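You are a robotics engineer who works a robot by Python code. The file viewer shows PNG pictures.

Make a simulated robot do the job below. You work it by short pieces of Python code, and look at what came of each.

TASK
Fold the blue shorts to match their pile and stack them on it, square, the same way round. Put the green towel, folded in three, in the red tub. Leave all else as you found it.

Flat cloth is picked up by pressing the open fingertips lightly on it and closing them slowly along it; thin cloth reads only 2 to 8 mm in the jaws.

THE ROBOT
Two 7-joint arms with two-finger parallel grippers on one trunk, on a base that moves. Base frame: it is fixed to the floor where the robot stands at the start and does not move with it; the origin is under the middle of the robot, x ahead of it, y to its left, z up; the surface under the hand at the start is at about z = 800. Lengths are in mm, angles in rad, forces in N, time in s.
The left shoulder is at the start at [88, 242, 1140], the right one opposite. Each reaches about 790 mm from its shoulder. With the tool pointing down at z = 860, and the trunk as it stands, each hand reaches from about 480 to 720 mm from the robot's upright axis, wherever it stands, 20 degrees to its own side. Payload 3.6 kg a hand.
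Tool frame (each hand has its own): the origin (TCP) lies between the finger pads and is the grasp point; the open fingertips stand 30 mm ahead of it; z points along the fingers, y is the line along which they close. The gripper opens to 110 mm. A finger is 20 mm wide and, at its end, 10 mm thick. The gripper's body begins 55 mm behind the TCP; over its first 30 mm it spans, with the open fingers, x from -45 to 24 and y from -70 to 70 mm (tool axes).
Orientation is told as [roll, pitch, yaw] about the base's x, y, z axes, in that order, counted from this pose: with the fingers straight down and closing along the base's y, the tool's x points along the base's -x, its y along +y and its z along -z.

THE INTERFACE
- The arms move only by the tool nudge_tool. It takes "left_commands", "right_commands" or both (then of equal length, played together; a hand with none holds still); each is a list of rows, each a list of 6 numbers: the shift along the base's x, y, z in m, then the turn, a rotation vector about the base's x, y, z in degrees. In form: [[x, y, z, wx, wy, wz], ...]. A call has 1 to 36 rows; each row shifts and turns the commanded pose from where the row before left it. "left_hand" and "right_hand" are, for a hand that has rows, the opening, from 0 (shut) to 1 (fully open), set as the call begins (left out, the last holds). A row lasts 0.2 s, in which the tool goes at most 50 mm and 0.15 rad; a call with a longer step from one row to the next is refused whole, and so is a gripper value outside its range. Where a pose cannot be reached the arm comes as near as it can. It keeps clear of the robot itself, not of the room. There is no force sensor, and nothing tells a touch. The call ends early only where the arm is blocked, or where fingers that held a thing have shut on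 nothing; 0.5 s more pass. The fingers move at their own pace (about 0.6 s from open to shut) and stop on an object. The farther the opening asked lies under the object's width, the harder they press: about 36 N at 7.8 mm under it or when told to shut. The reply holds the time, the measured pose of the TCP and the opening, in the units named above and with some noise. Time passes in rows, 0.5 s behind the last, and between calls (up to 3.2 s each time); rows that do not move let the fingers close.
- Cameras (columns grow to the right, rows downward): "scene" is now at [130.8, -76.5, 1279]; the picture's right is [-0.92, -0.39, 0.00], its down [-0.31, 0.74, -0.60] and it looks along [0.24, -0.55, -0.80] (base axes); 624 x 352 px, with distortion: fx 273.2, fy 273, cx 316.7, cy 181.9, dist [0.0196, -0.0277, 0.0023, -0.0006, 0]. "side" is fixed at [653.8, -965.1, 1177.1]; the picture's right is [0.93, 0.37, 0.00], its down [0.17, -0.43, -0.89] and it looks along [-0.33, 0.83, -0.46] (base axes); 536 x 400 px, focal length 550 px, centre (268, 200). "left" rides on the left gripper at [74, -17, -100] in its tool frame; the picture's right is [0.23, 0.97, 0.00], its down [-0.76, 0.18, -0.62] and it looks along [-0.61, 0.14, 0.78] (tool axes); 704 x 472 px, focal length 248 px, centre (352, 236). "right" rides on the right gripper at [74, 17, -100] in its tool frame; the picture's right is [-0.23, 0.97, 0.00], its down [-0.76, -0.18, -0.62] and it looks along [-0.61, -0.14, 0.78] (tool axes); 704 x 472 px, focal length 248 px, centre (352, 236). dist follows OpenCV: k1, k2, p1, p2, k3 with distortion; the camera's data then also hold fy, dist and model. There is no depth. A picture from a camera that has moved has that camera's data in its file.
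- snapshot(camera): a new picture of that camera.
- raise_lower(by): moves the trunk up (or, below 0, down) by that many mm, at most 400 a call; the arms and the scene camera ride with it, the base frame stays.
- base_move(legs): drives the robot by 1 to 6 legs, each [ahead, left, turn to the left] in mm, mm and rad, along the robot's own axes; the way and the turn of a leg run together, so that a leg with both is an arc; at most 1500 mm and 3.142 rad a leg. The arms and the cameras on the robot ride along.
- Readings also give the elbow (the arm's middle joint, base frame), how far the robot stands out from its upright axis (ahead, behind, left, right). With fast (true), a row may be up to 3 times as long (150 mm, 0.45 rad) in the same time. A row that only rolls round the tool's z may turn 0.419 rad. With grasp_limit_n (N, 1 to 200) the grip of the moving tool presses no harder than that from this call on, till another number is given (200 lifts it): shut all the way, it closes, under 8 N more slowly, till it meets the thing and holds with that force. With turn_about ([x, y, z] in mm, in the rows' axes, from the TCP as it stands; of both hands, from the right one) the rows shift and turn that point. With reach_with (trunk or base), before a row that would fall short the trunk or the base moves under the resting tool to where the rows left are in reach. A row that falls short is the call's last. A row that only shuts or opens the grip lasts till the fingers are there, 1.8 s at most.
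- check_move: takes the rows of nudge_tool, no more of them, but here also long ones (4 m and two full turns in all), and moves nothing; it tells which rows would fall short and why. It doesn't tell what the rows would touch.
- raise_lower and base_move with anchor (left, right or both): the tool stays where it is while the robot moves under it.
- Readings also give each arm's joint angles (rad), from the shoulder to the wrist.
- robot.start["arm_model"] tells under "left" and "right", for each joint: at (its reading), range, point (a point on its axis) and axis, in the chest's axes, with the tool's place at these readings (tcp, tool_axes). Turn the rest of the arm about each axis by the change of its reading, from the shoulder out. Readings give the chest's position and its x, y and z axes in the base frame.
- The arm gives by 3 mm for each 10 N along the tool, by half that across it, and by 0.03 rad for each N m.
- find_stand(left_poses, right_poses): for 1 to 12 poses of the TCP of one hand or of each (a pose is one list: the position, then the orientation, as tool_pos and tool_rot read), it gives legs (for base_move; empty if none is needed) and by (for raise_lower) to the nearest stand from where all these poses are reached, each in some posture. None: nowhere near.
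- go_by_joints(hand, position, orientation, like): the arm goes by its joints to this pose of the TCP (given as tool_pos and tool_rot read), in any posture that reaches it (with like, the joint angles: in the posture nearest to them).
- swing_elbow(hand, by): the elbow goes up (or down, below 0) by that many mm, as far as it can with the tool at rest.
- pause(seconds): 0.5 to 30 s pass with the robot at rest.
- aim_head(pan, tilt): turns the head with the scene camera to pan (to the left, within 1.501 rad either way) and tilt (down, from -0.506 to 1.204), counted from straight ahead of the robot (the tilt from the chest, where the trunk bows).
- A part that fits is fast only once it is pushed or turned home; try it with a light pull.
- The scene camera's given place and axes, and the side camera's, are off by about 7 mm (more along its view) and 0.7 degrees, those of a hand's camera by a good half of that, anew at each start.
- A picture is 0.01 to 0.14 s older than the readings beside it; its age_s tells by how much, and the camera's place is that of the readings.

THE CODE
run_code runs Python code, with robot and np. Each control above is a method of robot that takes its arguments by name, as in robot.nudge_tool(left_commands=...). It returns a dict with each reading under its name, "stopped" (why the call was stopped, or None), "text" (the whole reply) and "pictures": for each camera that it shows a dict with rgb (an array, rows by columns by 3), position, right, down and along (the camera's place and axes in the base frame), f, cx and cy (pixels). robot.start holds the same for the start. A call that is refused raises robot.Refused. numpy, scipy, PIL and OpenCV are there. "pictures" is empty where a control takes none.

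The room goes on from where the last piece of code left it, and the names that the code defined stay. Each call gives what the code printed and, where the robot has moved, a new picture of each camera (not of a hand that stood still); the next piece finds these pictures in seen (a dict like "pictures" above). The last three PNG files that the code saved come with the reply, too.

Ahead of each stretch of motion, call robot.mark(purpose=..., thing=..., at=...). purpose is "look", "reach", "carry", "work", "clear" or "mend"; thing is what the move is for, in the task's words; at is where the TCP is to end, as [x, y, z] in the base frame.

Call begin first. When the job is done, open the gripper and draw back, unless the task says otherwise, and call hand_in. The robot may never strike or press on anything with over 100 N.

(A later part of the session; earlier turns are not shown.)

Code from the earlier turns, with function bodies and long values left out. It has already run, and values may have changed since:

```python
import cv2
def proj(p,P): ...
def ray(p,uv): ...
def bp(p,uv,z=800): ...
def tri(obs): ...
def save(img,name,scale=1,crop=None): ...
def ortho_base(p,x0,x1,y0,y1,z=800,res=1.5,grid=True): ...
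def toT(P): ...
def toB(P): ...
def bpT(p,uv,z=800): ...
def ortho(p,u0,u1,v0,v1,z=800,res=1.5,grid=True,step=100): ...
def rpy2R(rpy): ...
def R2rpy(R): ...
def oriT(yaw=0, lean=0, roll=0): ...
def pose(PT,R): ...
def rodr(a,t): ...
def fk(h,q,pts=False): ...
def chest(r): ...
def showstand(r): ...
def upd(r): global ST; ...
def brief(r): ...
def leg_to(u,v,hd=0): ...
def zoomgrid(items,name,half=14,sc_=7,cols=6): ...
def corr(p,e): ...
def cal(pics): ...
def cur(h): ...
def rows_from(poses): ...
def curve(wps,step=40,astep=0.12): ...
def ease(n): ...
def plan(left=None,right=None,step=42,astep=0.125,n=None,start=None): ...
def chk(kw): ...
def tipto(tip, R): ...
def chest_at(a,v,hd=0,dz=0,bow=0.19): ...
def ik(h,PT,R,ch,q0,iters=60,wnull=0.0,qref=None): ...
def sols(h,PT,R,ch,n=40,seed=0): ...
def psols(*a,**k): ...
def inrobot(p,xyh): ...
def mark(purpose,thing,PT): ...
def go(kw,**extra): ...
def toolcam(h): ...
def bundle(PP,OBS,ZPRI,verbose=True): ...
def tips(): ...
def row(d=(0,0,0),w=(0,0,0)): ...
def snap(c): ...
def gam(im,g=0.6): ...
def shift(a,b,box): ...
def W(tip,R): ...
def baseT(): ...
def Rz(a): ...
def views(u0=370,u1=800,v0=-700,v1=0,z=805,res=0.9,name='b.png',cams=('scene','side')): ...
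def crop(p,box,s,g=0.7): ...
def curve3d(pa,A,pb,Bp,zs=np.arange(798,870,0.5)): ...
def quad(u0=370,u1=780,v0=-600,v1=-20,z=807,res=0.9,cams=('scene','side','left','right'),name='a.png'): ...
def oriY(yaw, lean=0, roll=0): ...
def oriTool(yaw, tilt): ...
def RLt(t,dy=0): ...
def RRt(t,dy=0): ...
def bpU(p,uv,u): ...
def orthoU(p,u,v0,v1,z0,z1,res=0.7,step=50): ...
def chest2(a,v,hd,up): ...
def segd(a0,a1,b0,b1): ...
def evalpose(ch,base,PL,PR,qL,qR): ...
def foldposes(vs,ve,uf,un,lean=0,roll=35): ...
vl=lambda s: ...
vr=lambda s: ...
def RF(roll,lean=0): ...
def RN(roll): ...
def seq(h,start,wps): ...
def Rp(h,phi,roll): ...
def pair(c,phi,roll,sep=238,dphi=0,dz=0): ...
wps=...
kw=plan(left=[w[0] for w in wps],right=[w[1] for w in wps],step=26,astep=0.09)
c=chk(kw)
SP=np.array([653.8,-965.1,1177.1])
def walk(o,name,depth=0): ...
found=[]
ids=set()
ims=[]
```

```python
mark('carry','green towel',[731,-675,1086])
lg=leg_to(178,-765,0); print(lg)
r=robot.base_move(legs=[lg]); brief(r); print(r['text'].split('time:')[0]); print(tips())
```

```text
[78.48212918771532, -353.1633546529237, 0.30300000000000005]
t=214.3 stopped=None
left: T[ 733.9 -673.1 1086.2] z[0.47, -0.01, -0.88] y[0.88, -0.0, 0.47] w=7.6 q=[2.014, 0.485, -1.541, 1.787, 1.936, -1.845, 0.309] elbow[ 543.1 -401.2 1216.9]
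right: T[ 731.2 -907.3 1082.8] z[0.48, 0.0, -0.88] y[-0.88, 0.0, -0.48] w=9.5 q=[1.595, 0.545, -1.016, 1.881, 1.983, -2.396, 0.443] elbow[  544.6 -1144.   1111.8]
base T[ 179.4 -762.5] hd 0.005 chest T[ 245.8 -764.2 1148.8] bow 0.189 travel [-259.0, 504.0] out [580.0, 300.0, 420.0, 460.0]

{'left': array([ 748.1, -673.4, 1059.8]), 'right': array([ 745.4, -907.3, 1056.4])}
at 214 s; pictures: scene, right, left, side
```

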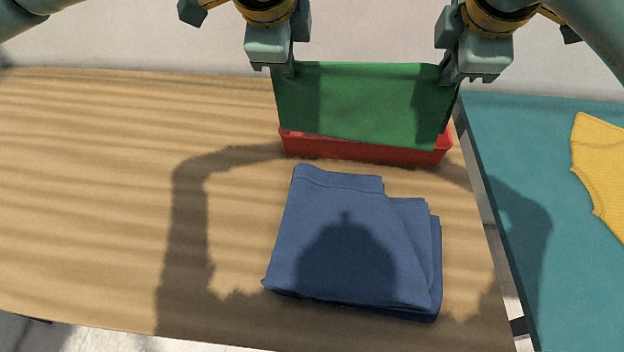

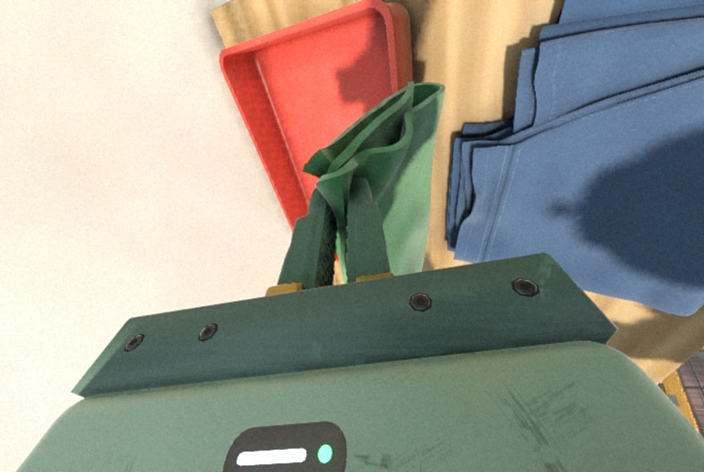

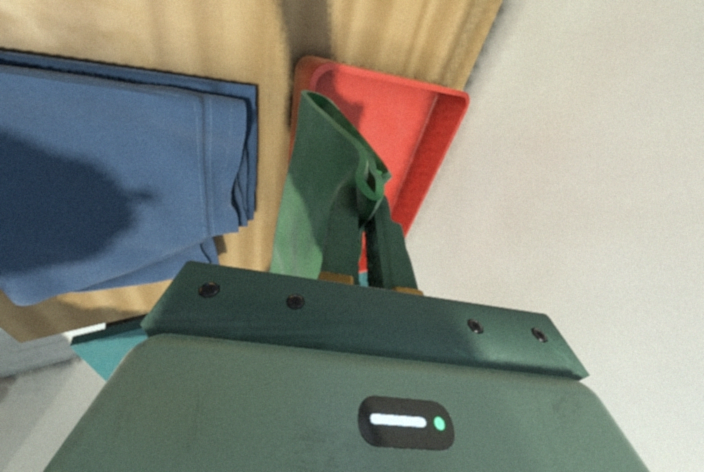

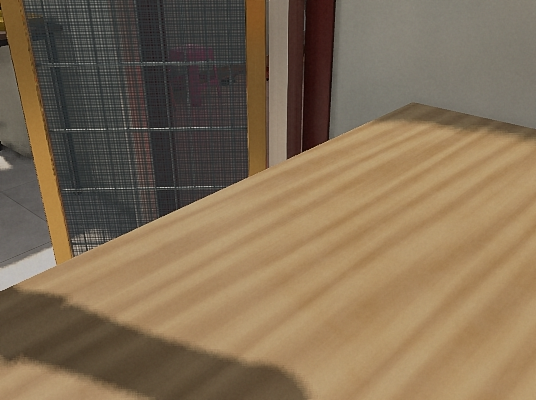

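```python
C=cal({c:snap(c) for c in('scene','left','right')})
save(np.hstack([gam(ortho(C[c],720,1100,-1060,-570,z=862,res=1.0,step=50),0.9) for c in('scene','left','right')]),'a.png')
save(np.hstack([crop(C['scene'],(250,30,480,190),3)]),'b.png')
for nm,o in (('BL',[(C['scene'],(281,131)),(C['left'],(303,92))]),('BR',[(C['scene'],(434,151)),(C['right'],(444,85))])):
    X,e=tri([(p,np.array(uv,float)) for p,uv in o]); print(nm,toT(X),e)
```

```text
BL [ 758.7 -645.8  905.5] [array([ 2.9, -2.3]), array([-4.9, -8.2])]
BR [ 713.2 -932.3  925.1] [array([-1.9, -1.9]), array([ 4.7, -6.3])]
at 216 s; pictures: a.png, b.png
```

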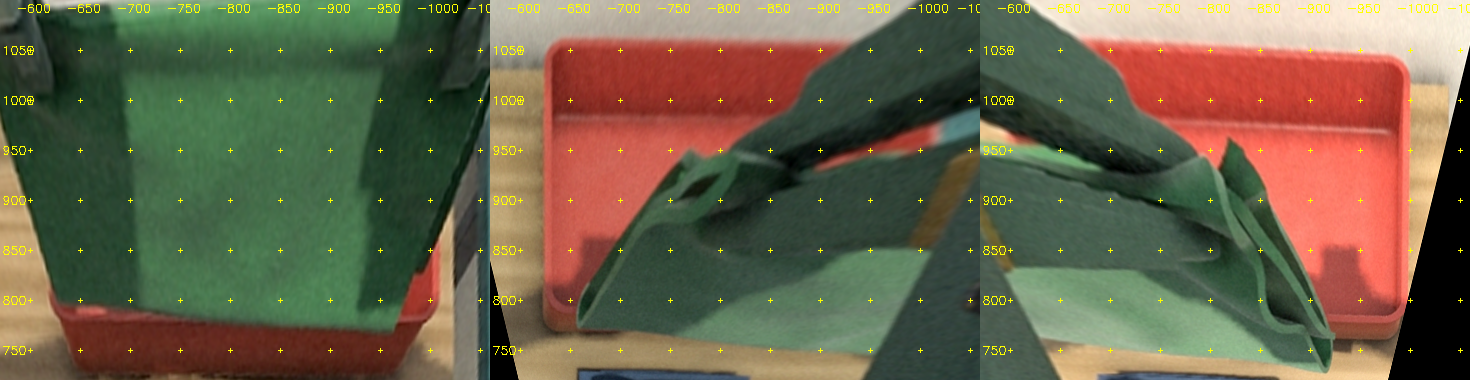

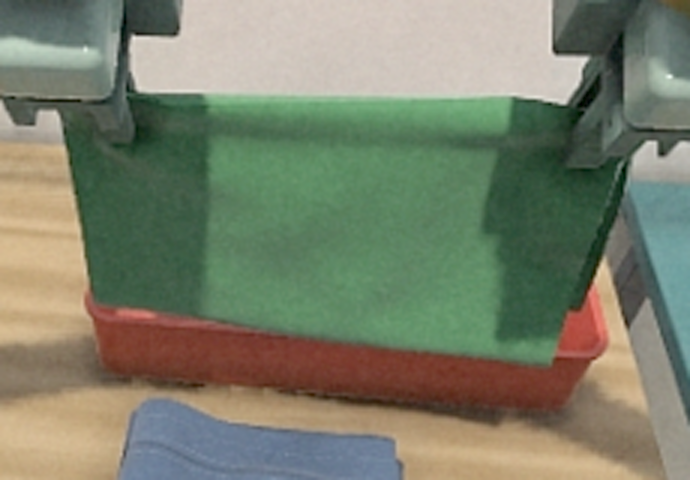

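```python
mark('carry','green towel',[930,-694,935])
def pr(u,z,t,v=-811,sep=235,dz=3): return pair([u,v,z],90,-t,sep,-0.6,dz)
wps=[pr(870,1052,37,-805),pr(972,1022,47),pr(992,968,50),pr(978,942,47),pr(950,912,41)]
kw=plan(left=[w[0] for w in wps],right=[w[1] for w in wps],step=22,astep=0.09); c=chk(kw)
if 'short' not in c['text']:
    r=go(kw); print(tips())
```

```text
18 rows: every row is in reach
t=219.9 stopped=None
left: T[ 931.7 -694.2  937. ] z[0.66, -0.01, -0.75] y[0.75, 0.0, 0.66] w=7.6 q=[1.63, 0.098, -1.55, 0.841, 1.23, -1.155, -0.321] elbow[ 574.2 -518.8 1103.2]
right: T[ 929.  -926.3  934.7] z[0.66, -0.0, -0.75] y[-0.75, -0.01, -0.66] w=9.2 q=[1.326, 0.265, -0.908, 1.059, 0.923, -1.4, -0.562] elbow[  552.1 -1063.5  1030. ]
base T[ 179.5 -762.6] hd 0.005 chest T[ 245.6 -763.6 1149.1] bow 0.188 travel [-259.0, 504.0] out [780.0, 300.0, 310.0, 390.0]
{'left': array([ 951.5, -694.6,  914.5]), 'right': array([ 948.8, -926.4,  912.2])}
at 220 s; pictures: scene, right, left, side
```

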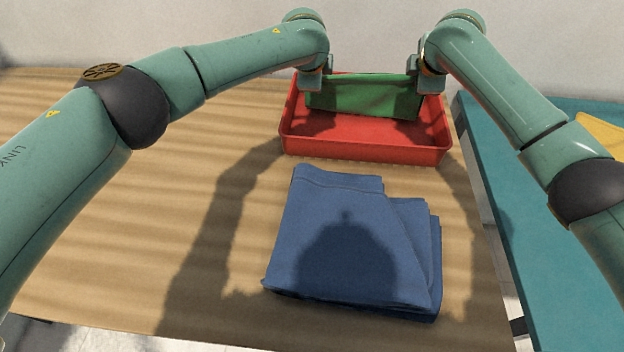

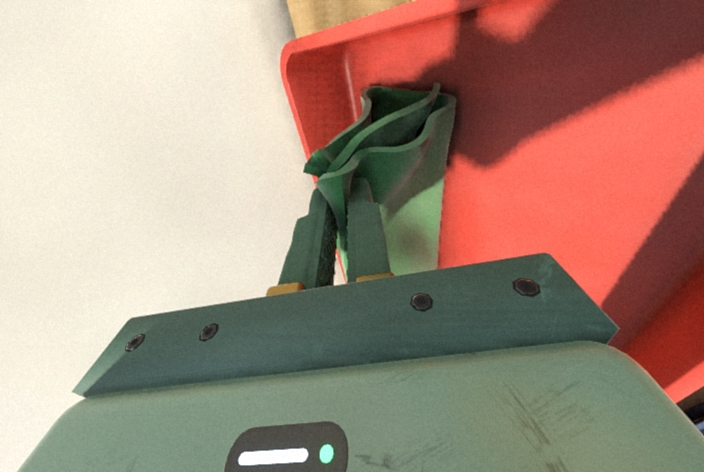

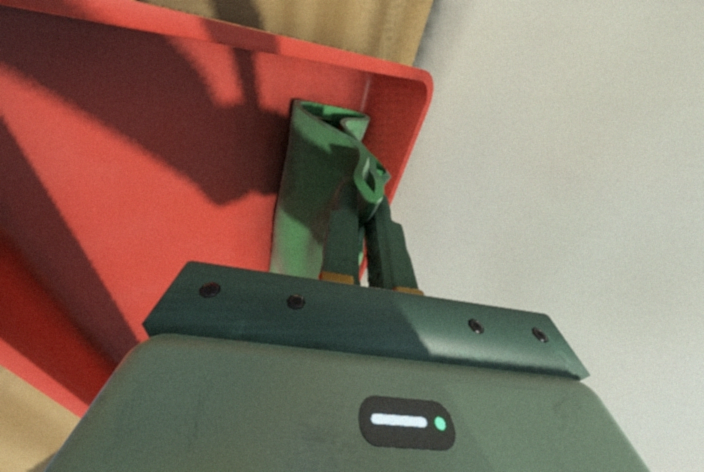

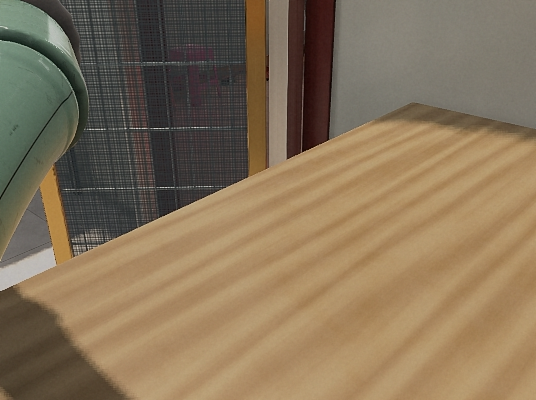

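```python
C=cal({c:snap(c) for c in('scene','left','right')})
save(np.hstack([crop(C['left'],(250,60,450,240),3.5),crop(C['right'],(280,50,480,230),3.5)]),'a.png')
save(np.hstack([gam(ortho(C[c],760,1080,-1030,-600,z=806,res=0.9,step=50),0.8) for c in('scene','left','right')]),'b.png')
```

```text
at 220 s; pictures: a.png, b.png
```

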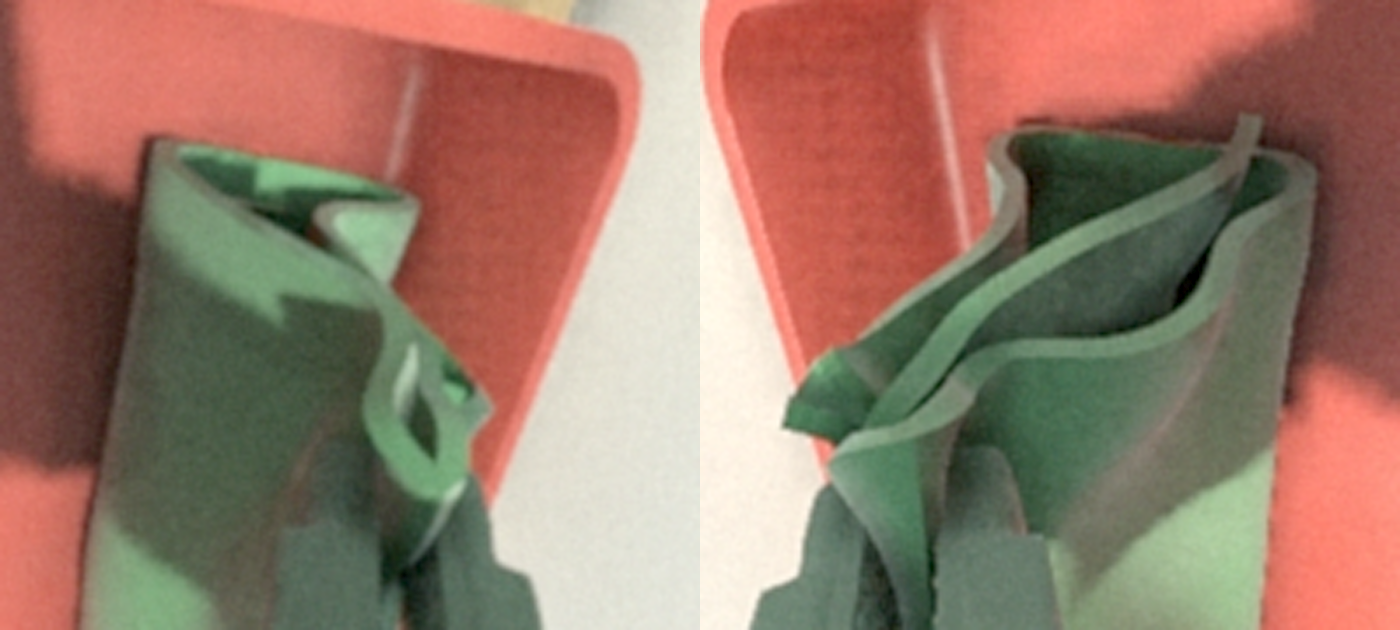

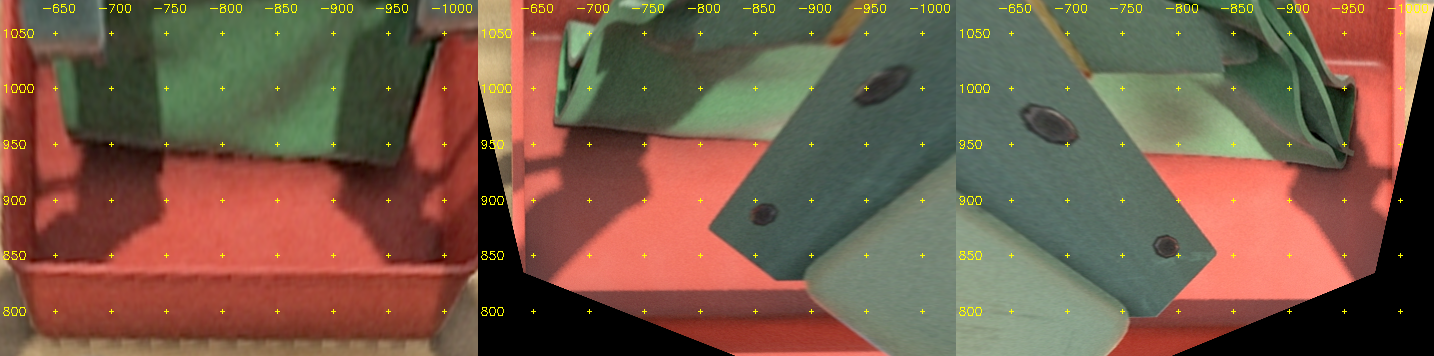

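```python
save(np.hstack([gam(ortho(C['left'],740,1080,-850,-600,z=862,res=0.55,step=20),0.8),gam(ortho(C['right'],740,1080,-1030,-780,z=862,res=0.55,step=20),0.8)]),'a.png')
```

```text
at 220 s; pictures: a.png
```

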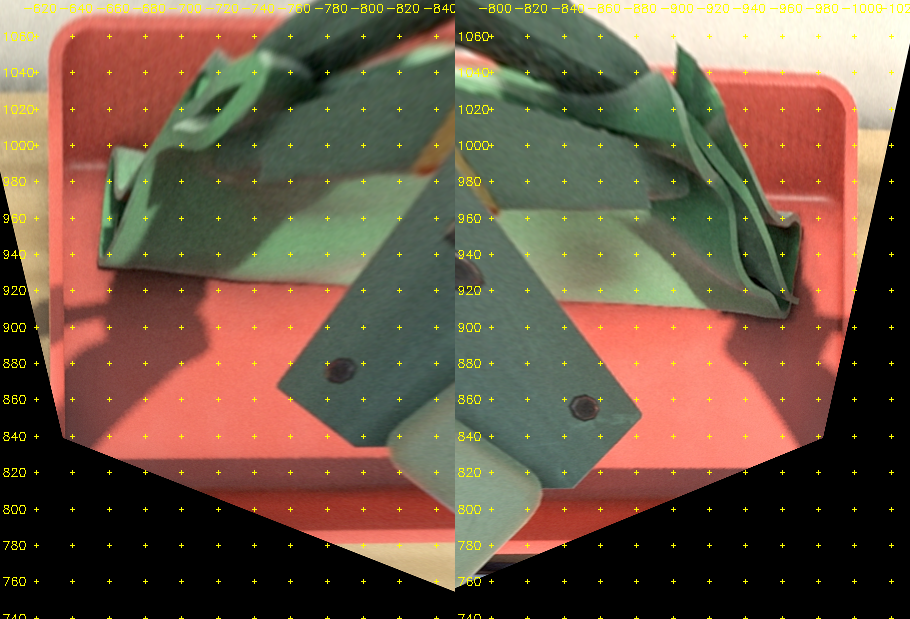

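```python
mark('carry','green towel',[832,-694,851])
def pr2(uL,uR,z,t,dz=3):
    return W([uL,-694.5,z+dz/2],RLt(t)),W([uR,-928.5,z-dz/2],RRt(t))
wps=[pr2(905,897,890,31),pr2(862,851,862,21),pr2(840,829,838,14),pr2(838,828,820,12)]
kw=plan(left=[w[0] for w in wps],right=[w[1] for w in wps],step=16,astep=0.07); c=chk(kw)
if 'short' not in c['text']:
    r=go(kw); print(tips())
    C=cal({c:snap(c) for c in('scene','left','right')})
    save(np.hstack([gam(ortho(C[c],760,1080,-1030,-600,z=810,res=0.9,step=50),0.8) for c in('scene','left','right')]),'b.png')
```

```text
11 rows: every row is in reach
t=222.8 stopped=None
left: T[ 830.9 -695.4  852.3] z[0.21, -0.0, -0.98] y[0.98, 0.0, 0.21] w=7.8 q=[1.52, 0.119, -1.485, 0.908, 1.66, -1.573, -0.29] elbow[ 568.5 -512.5 1071.1]
right: T[ 822.  -928.5  848.4] z[0.21, -0.0, -0.98] y[-0.98, 0.0, -0.21] w=9.2 q=[1.197, 0.295, -0.874, 1.162, 1.372, -1.932, -0.344] elbow[  533.3 -1073.5   996. ]
base T[ 179.5 -762.6] hd 0.005 chest T[ 245.2 -763.6 1149.2] bow 0.188 travel [-259.0, 504.0] out [690.0, 300.0, 320.0, 400.0]
{'left': array([ 837.3, -695.5,  823. ]), 'right': array([ 828.3, -928.5,  819.1])}
at 223 s; pictures: scene, right, left, side, b.png
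```

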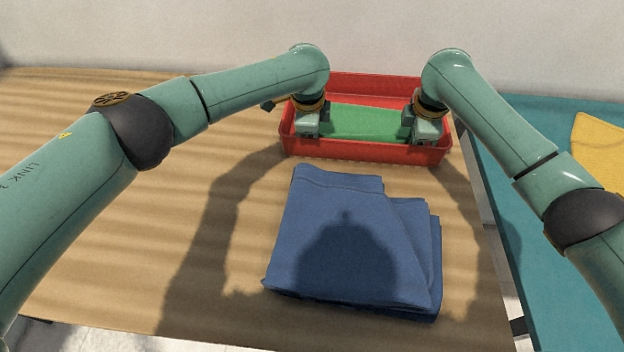

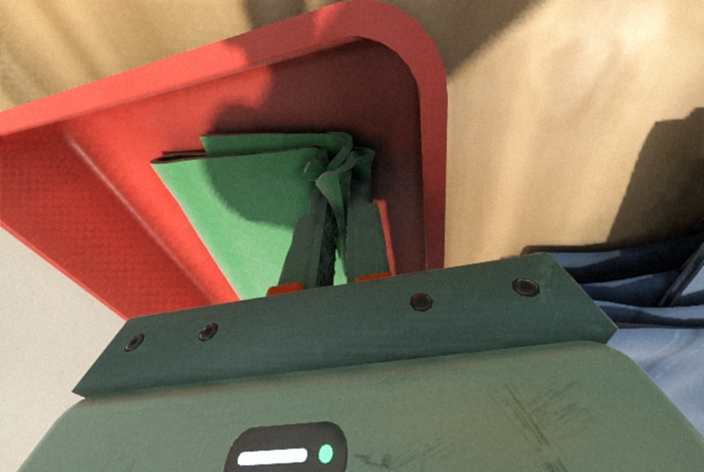

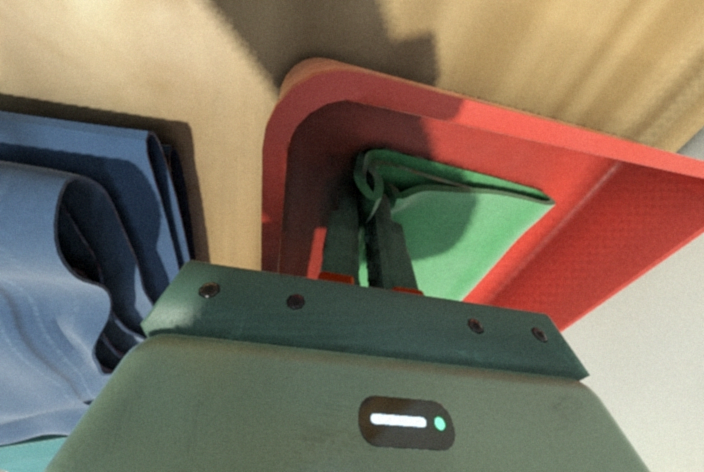

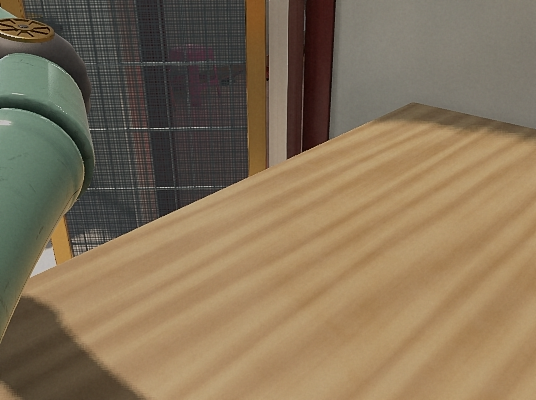

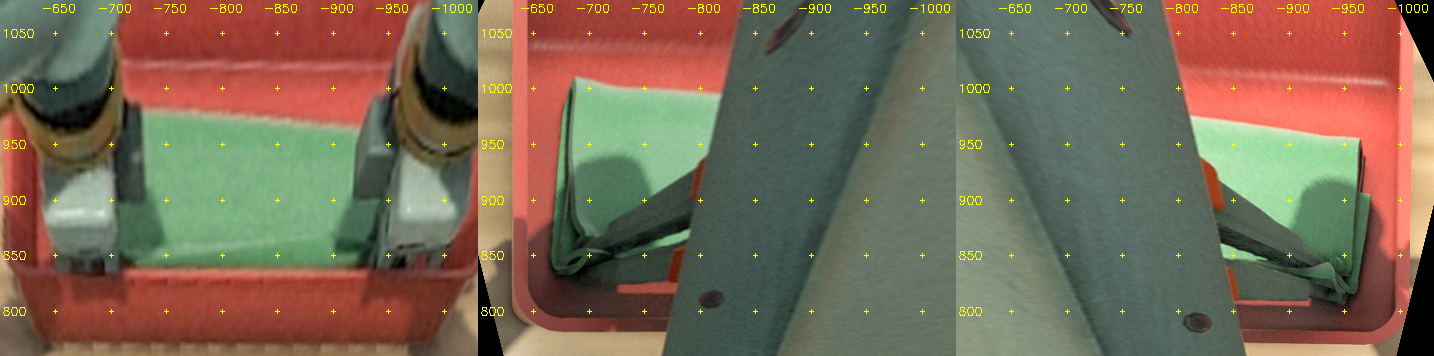

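```python
save(np.hstack([crop(C['left'],(310,120,470,260),4.4,0.55),crop(C['right'],(260,100,420,240),4.4,0.55)]),'a.png')
save(crop(C['scene'],(270,60,470,180),6),'b.png')
```

```text
at 223 s; pictures: a.png, b.png
```

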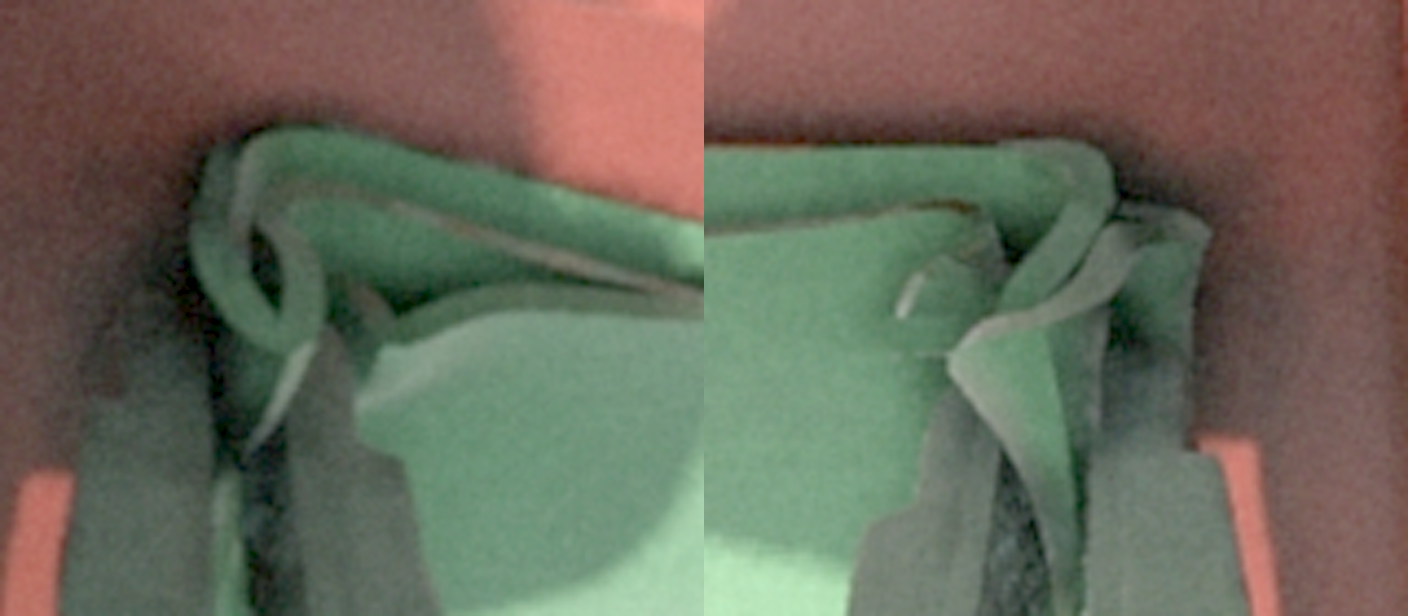

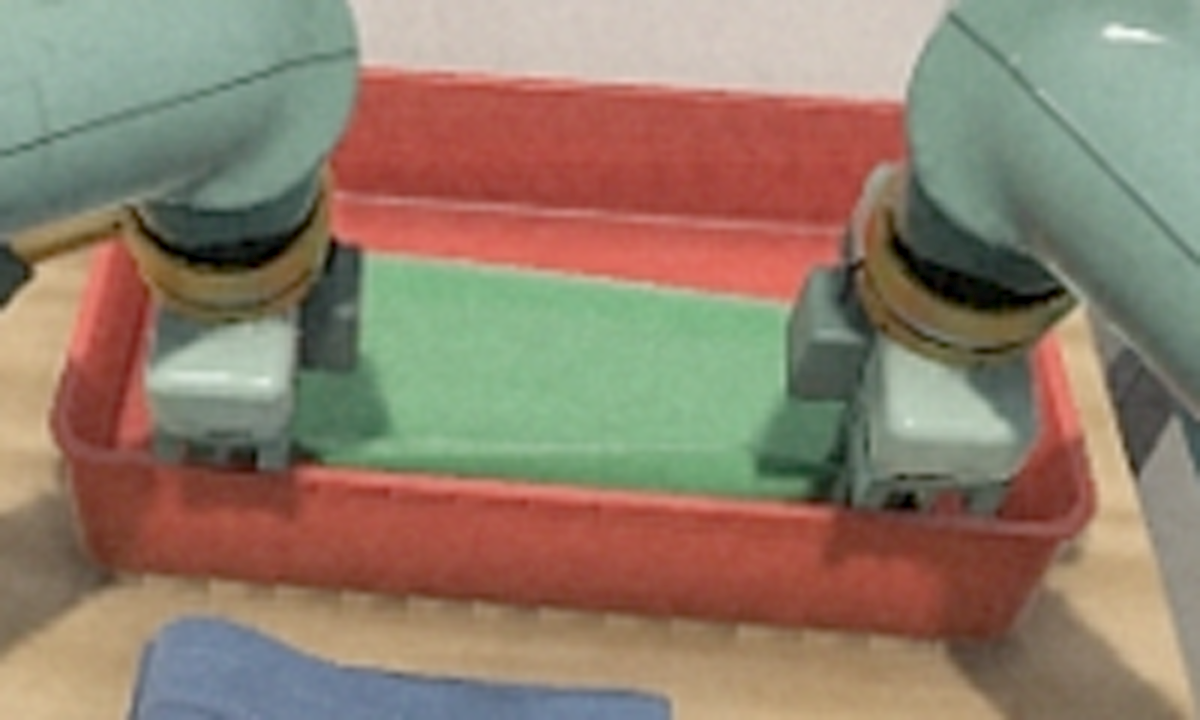

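```python
mark('mend','green towel',[985,-696,995])
def pr3(uL,uR,z,t,vL=-695.5,vR=-928.5,dz=3):
    dy=np.degrees(np.arctan2(uR-uL+6,234))
    return W([uL,vL,z+dz/2],RLt(t,dy)),W([uR,vR,z-dz/2],RRt(t,dy))
wps=[pr3(862,855,862,21),pr3(915,912,918,36),pr3(972,982,964,50),pr3(1006,1027,976,56,-697,-928)]
kw=plan(left=[w[0] for w in wps],right=[w[1] for w in wps],step=22,astep=0.085); c=chk(kw)
if 'short' not in c['text']:
    r=go(kw); print(tips())
    C=cal({c:snap(c) for c in('scene','left','right')})
    save(np.hstack([crop(C['left'],(230,50,450,250),3.2),crop(C['right'],(280,50,500,250),3.2)]),'a.png')
    save(np.hstack([gam(ortho(C[c],760,1080,-1030,-600,z=812,res=0.9,step=50),0.8) for c in('scene','left','right')]),'b.png')
```

```text
13 rows: every row is in reach
t=225.9 stopped=None
left: T[ 981.1 -699.7  993.1] z[0.81, 0.1, -0.58] y[0.57, 0.07, 0.82] w=7.6 q=[1.677, -0.119, -1.55, 0.459, 0.997, -0.991, -0.29] elbow[ 569.3 -586.6 1117.9]
right: T[1001.6 -930.4  989.6] z[0.81, 0.1, -0.57] y[-0.57, -0.07, -0.82] w=8.9 q=[1.473, 0.161, -0.876, 0.677, 0.846, -0.92, -0.981] elbow[  570.  -1031.2  1073.1]
base T[ 179.5 -762.6] hd 0.005 chest T[ 245.7 -763.7 1149.1] bow 0.188 travel [-259.0, 504.0] out [860.0, 300.0, 300.0, 350.0]
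{'left': array([1005.4, -696.7,  975.8]), 'right': array([1026.1, -927.3,  972.4])}
at 227 s; pictures: scene, right, left, side, a.png, b.png
```

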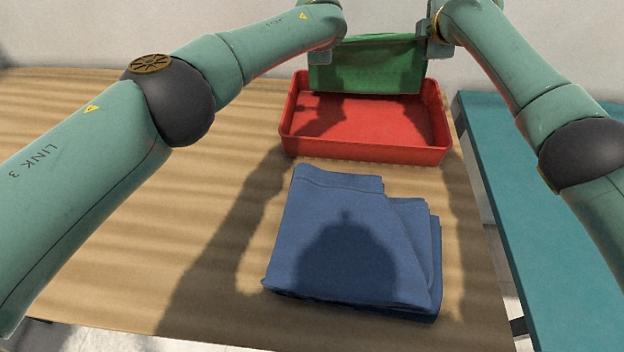

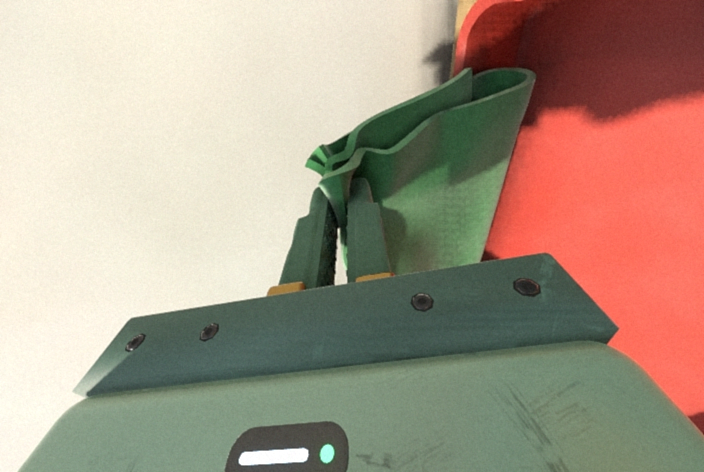

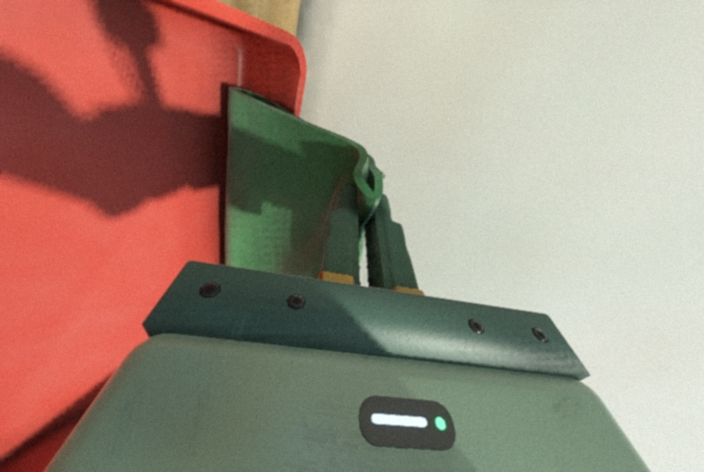

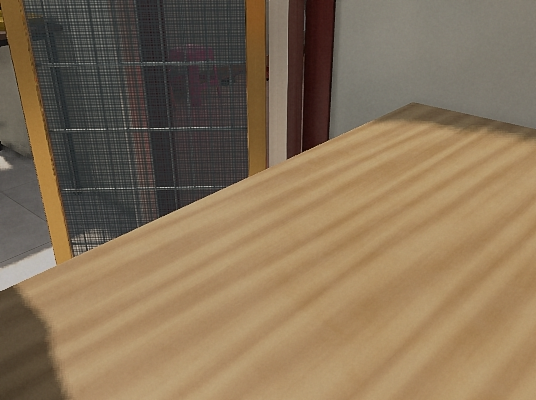

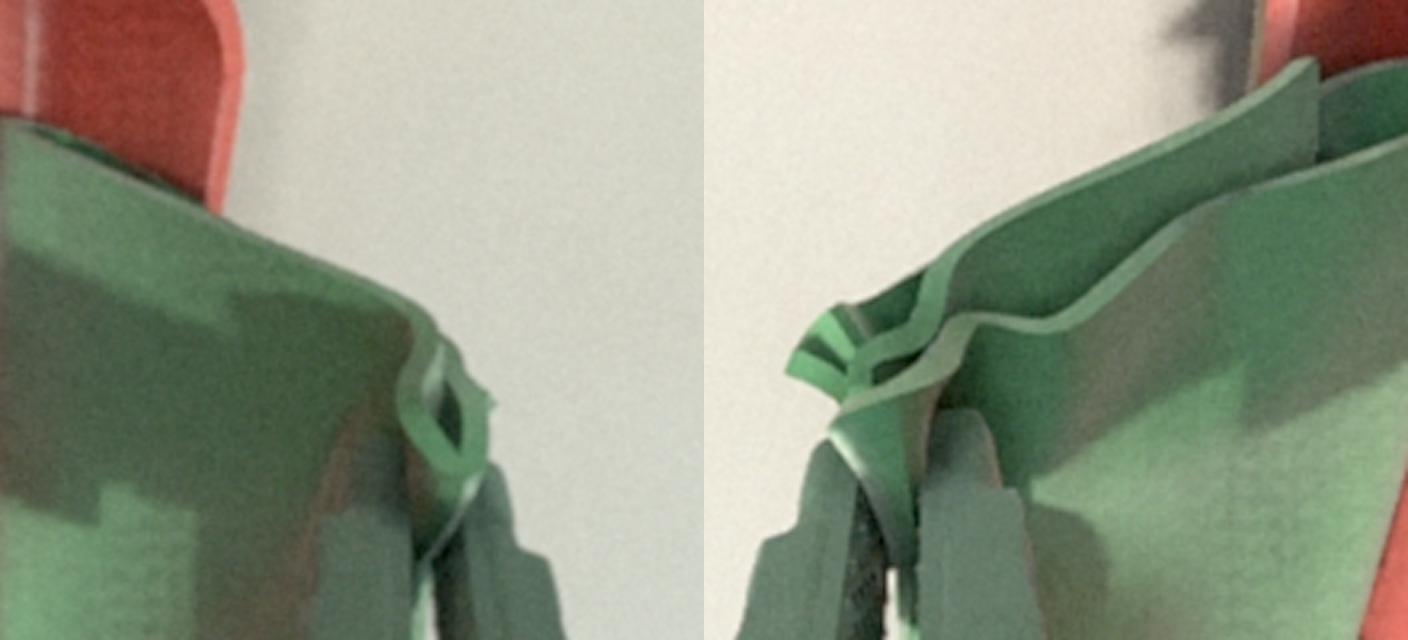

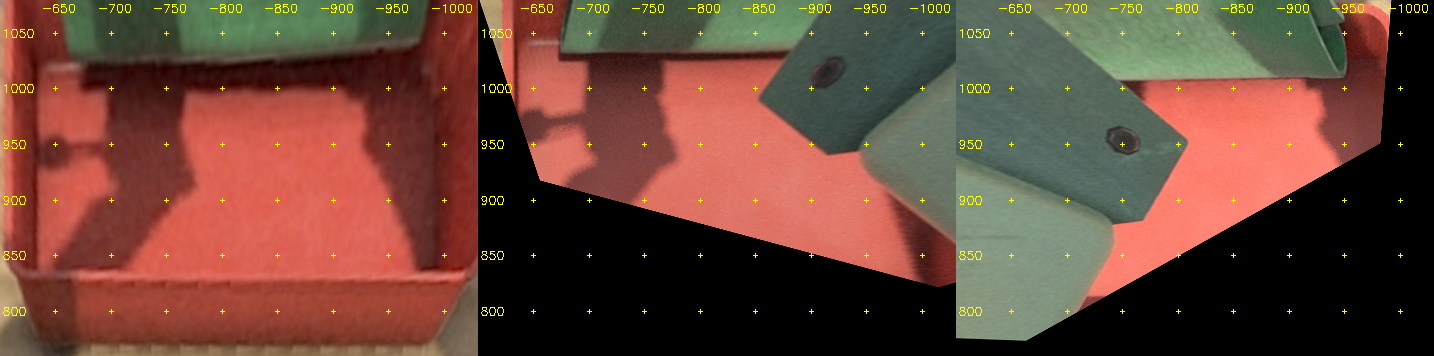

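```python
mark('carry','green towel',[847,-695,851])
wps=[pr3(1001,1019,953,54,-696.5,-928),pr3(972,984,923,48),pr3(922,925,886,36),pr3(880,877,852,26),pr3(858,852,829,21),pr3(856,850,822,20)]
kw=plan(left=[w[0] for w in wps],right=[w[1] for w in wps],step=18,astep=0.075); c=chk(kw)
if 'short' not in c['text']:
    r=go(kw); print(tips())
    C=cal({c:snap(c) for c in('scene','left','right')})
    save(np.hstack([crop(C['left'],(310,120,470,260),4.4,0.55),crop(C['right'],(260,100,420,240),4.4,0.55)]),'a.png')
    save(np.hstack([gam(ortho(C[c],760,1080,-1030,-600,z=812,res=0.9,step=50),0.8) for c in('scene','left','right')]),'b.png')
```

```text
14 rows: every row is in reach
t=230.9 stopped=None
left: T[ 846.5 -695.5  852.3] z[0.36, -0.0, -0.93] y[0.93, 0.0, 0.36] w=7.6 q=[1.51, 0.159, -1.51, 1.002, 1.478, -1.442, -0.243] elbow[ 567.2 -500.  1066.8]
right: T[ 840.1 -929.   849.6] z[0.36, -0.0, -0.93] y[-0.93, 0.0, -0.36] w=8.6 q=[1.168, 0.318, -0.88, 1.22, 1.201, -1.766, -0.398] elbow[  528.6 -1080.7   987.8]
base T[ 179.5 -762.6] hd 0.005 chest T[ 245.4 -763.6 1148.3] bow 0.189 travel [-259.0, 504.0] out [700.0, 300.0, 330.0, 400.0]
{'left': array([ 857.3, -695.7,  824.3]), 'right': array([ 850.8, -929.1,  821.6])}
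at 231 s; pictures: scene, right, left, side, a.png, b.png
```

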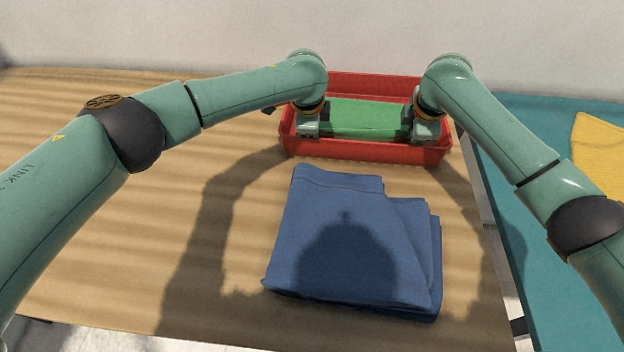

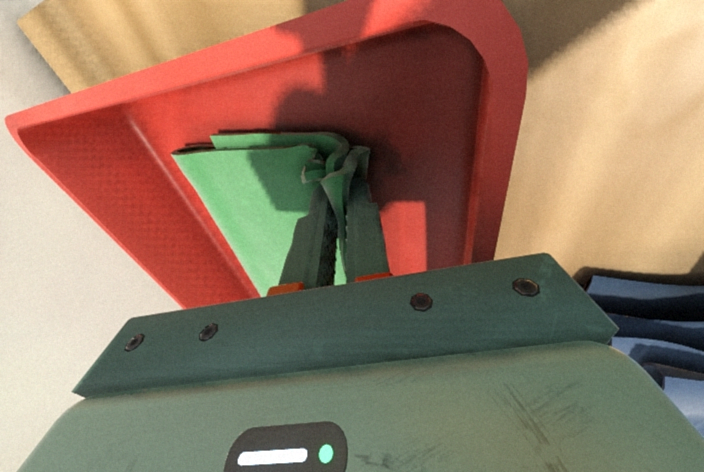

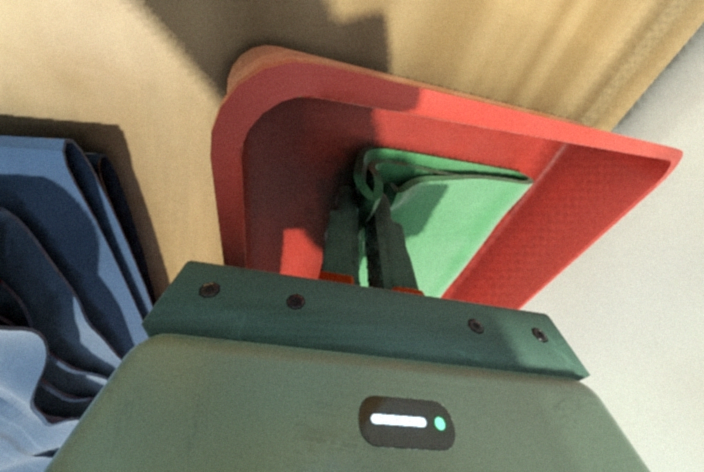

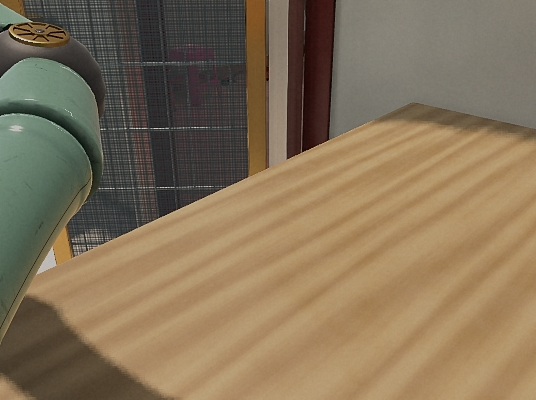

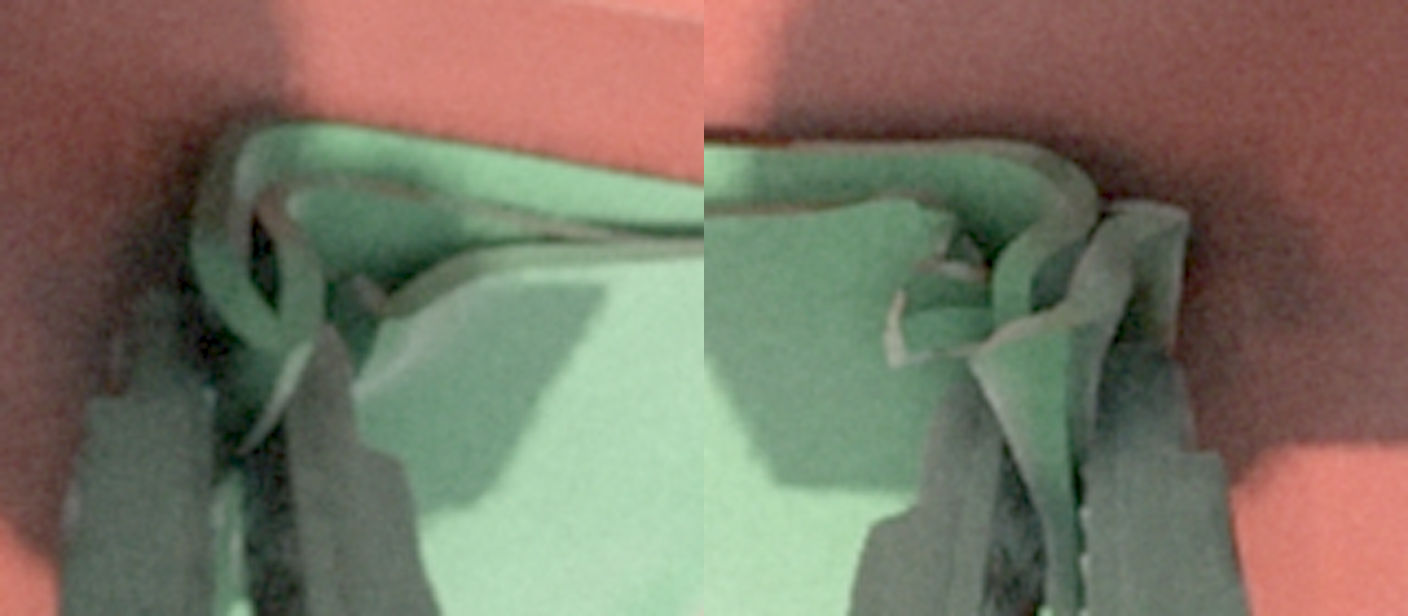

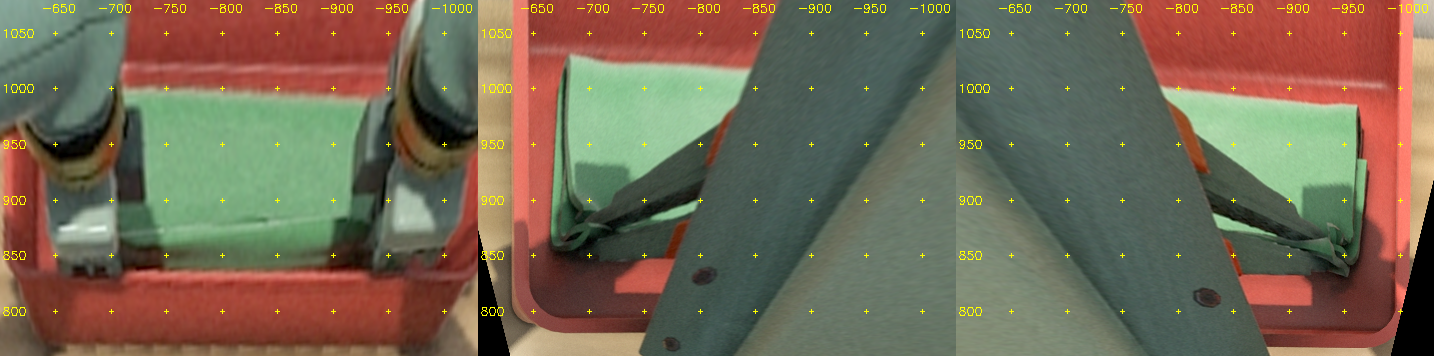

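```python
mark('carry','green towel',[841,-695,851])
w=pr3(850,838,821,19)
kw=plan(left=[w[0]],right=[w[1]],n=2); r=go(kw)
mark('clear','green towel',[826,-695,925])
wps=[pr3(842,831,822,15),pr3(833,824,834,12),pr3(829,821,860,12),pr3(834,828,895,16)]
kw=plan(left=[w[0] for w in wps],right=[w[1] for w in wps],step=14,astep=0.07); c=chk(kw)
if 'short' not in c['text']:
    r=go(kw,left_hand=0.25,right_hand=0.25); print(tips())
    C=cal({c:snap(c) for c in('scene','left','right')})
    save(np.hstack([crop(C['left'],(290,70,530,270),2.9,0.6),crop(C['right'],(180,60,420,260),2.9,0.6)]),'a.png')
    save(np.hstack([gam(ortho(C[c],760,1080,-1030,-600,z=812,res=0.9,step=50),0.8) for c in('scene','left','right')]),'b.png')
```

```text
t=231.7 stopped=None
left: T[ 840.4 -694.7  851.5] z[0.33, -0.01, -0.95] y[0.94, -0.02, 0.33] w=7.6 q=[1.508, 0.166, -1.501, 1.011, 1.517, -1.468, -0.271] elbow[ 566.4 -498.2 1065.8]
right: T[ 828.5 -928.4  848.2] z[0.33, -0.01, -0.95] y[-0.95, 0.02, -0.33] w=8.6 q=[1.155, 0.326, -0.876, 1.257, 1.243, -1.831, -0.332] elbow[  525.2 -1082.9   986.1]
base T[ 179.5 -762.6] hd 0.005 chest T[ 245.5 -763.7 1148.3] bow 0.189 travel [-259.0, 504.0] out [700.0, 300.0, 330.0, 400.0]
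8 rows: every row is in reach
t=233.7 stopped=None
left: T[ 825.  -694.4  923.7] z[0.27, 0.02, -0.96] y[0.96, -0.01, 0.27] w=27.5 q=[1.644, 0.195, -1.497, 1.112, 1.735, -1.698, -0.136] elbow[ 573.4 -488.1 1109. ]
right: T[ 819.6 -930.1  920.2] z[0.27, -0.0, -0.96] y[-0.96, 0.01, -0.27] w=27.8 q=[1.265, 0.34, -0.84, 1.321, 1.496, -2.115, -0.185] elbow[  539.9 -1088.3  1017.2]
base T[ 179.5 -762.6] hd 0.005 chest T[ 245.4 -763.8 1148.7] bow 0.188 travel [-259.0, 504.0] out [680.0, 300.0, 340.0, 410.0]
{'left': array([ 833.1, -693.8,  894.8]), 'right': array([ 827.7, -930.1,  891.3])}
at 234 s; pictures: scene, right, left, side, a.png, b.png
```

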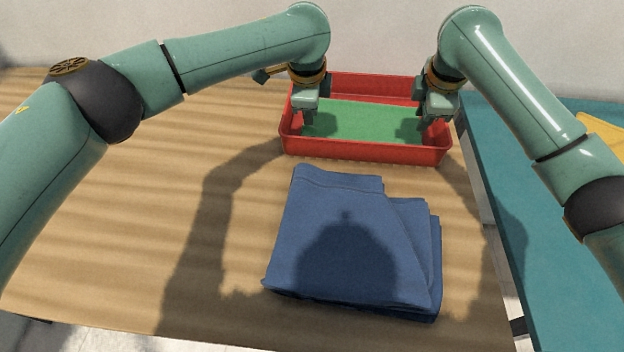

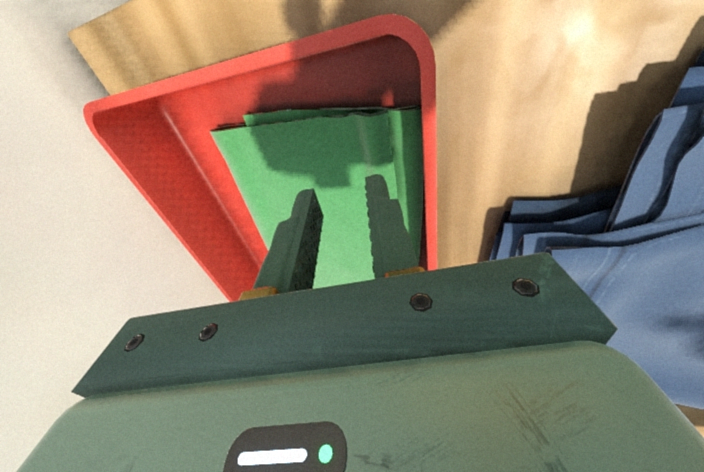

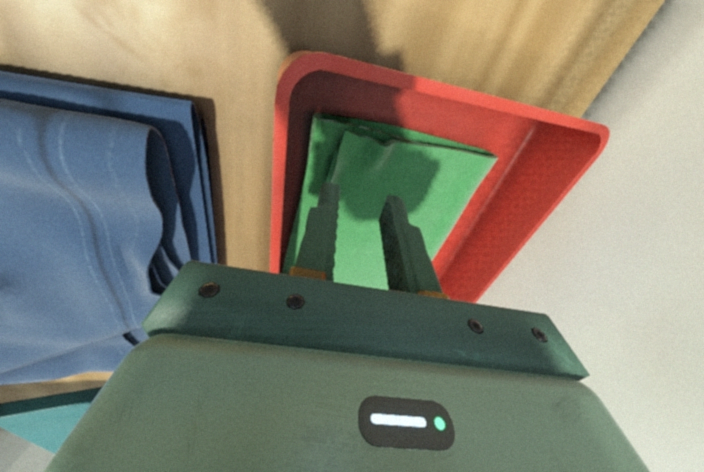

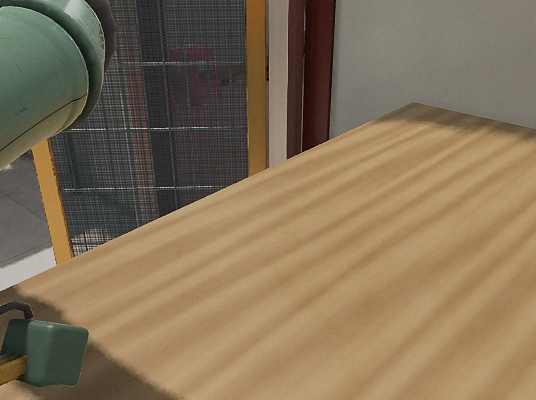

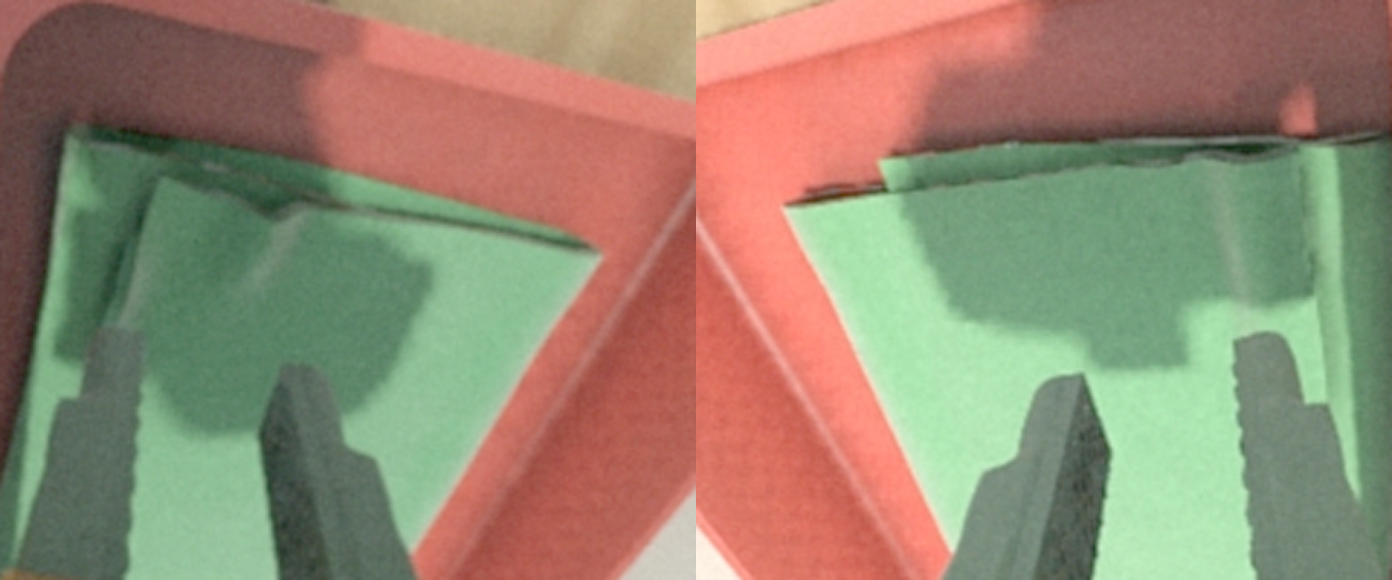

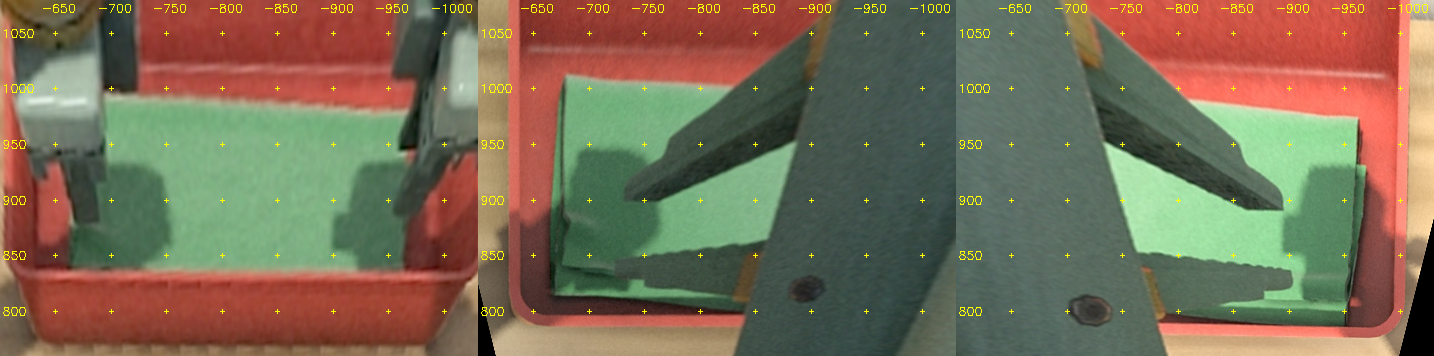

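```python
mark('clear','green towel',[640,-590,1050])
wps=[(W([815,-685,960],RLt(20)),W([810,-940,957],RRt(20))),(W([740,-640,1010],RLt(24)),W([738,-962,1008],RRt(24))),(W([650,-590,1025],RLt(26)),W([650,-985,1025],RRt(26)))]
kw=plan(left=[w[0] for w in wps],right=[w[1] for w in wps],step=32,astep=0.1); c=chk(kw)
if 'short' not in c['text']:
    r=go(kw,left_hand=1.0,right_hand=1.0); print(tips())
    C=cal({c:snap(c) for c in('scene','left','right')})
    save(crop(C['scene'],(230,50,490,340),4,0.85),'a.png')
    save(np.hstack([gam(ortho(C[c],420,1080,-1040,-600,z=z,res=0.9,step=50),0.8) for c,z in(('scene',812),('scene',848),('right',848))]),'b.png')
```

```text
10 rows: every row is in reach
t=236.2 stopped=None
left: T[ 636.8 -590.  1052.5] z[0.44, -0.01, -0.9] y[0.9, 0.0, 0.44] w=109.9 q=[1.965, 0.838, -1.506, 2.269, 1.988, -1.918, 0.469] elbow[ 487.8 -308.7 1191. ]
right: T[ 636.7 -984.7 1052. ] z[0.44, -0.0, -0.9] y[-0.9, -0.0, -0.44] w=109.6 q=[1.473, 0.902, -0.937, 2.302, 2.143, -2.379, 0.534] elbow[  474.1 -1235.3  1099. ]
base T[ 179.5 -762.6] hd 0.005 chest T[ 245.3 -763.8 1148.5] bow 0.188 travel [-259.0, 504.0] out [530.0, 300.0, 520.0, 550.0]
{'left': array([ 650. , -590.3, 1025.5]), 'right': array([ 649.8, -984.8, 1025. ])}
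at 236 s; pictures: scene, right, left, side, a.png, b.png
```

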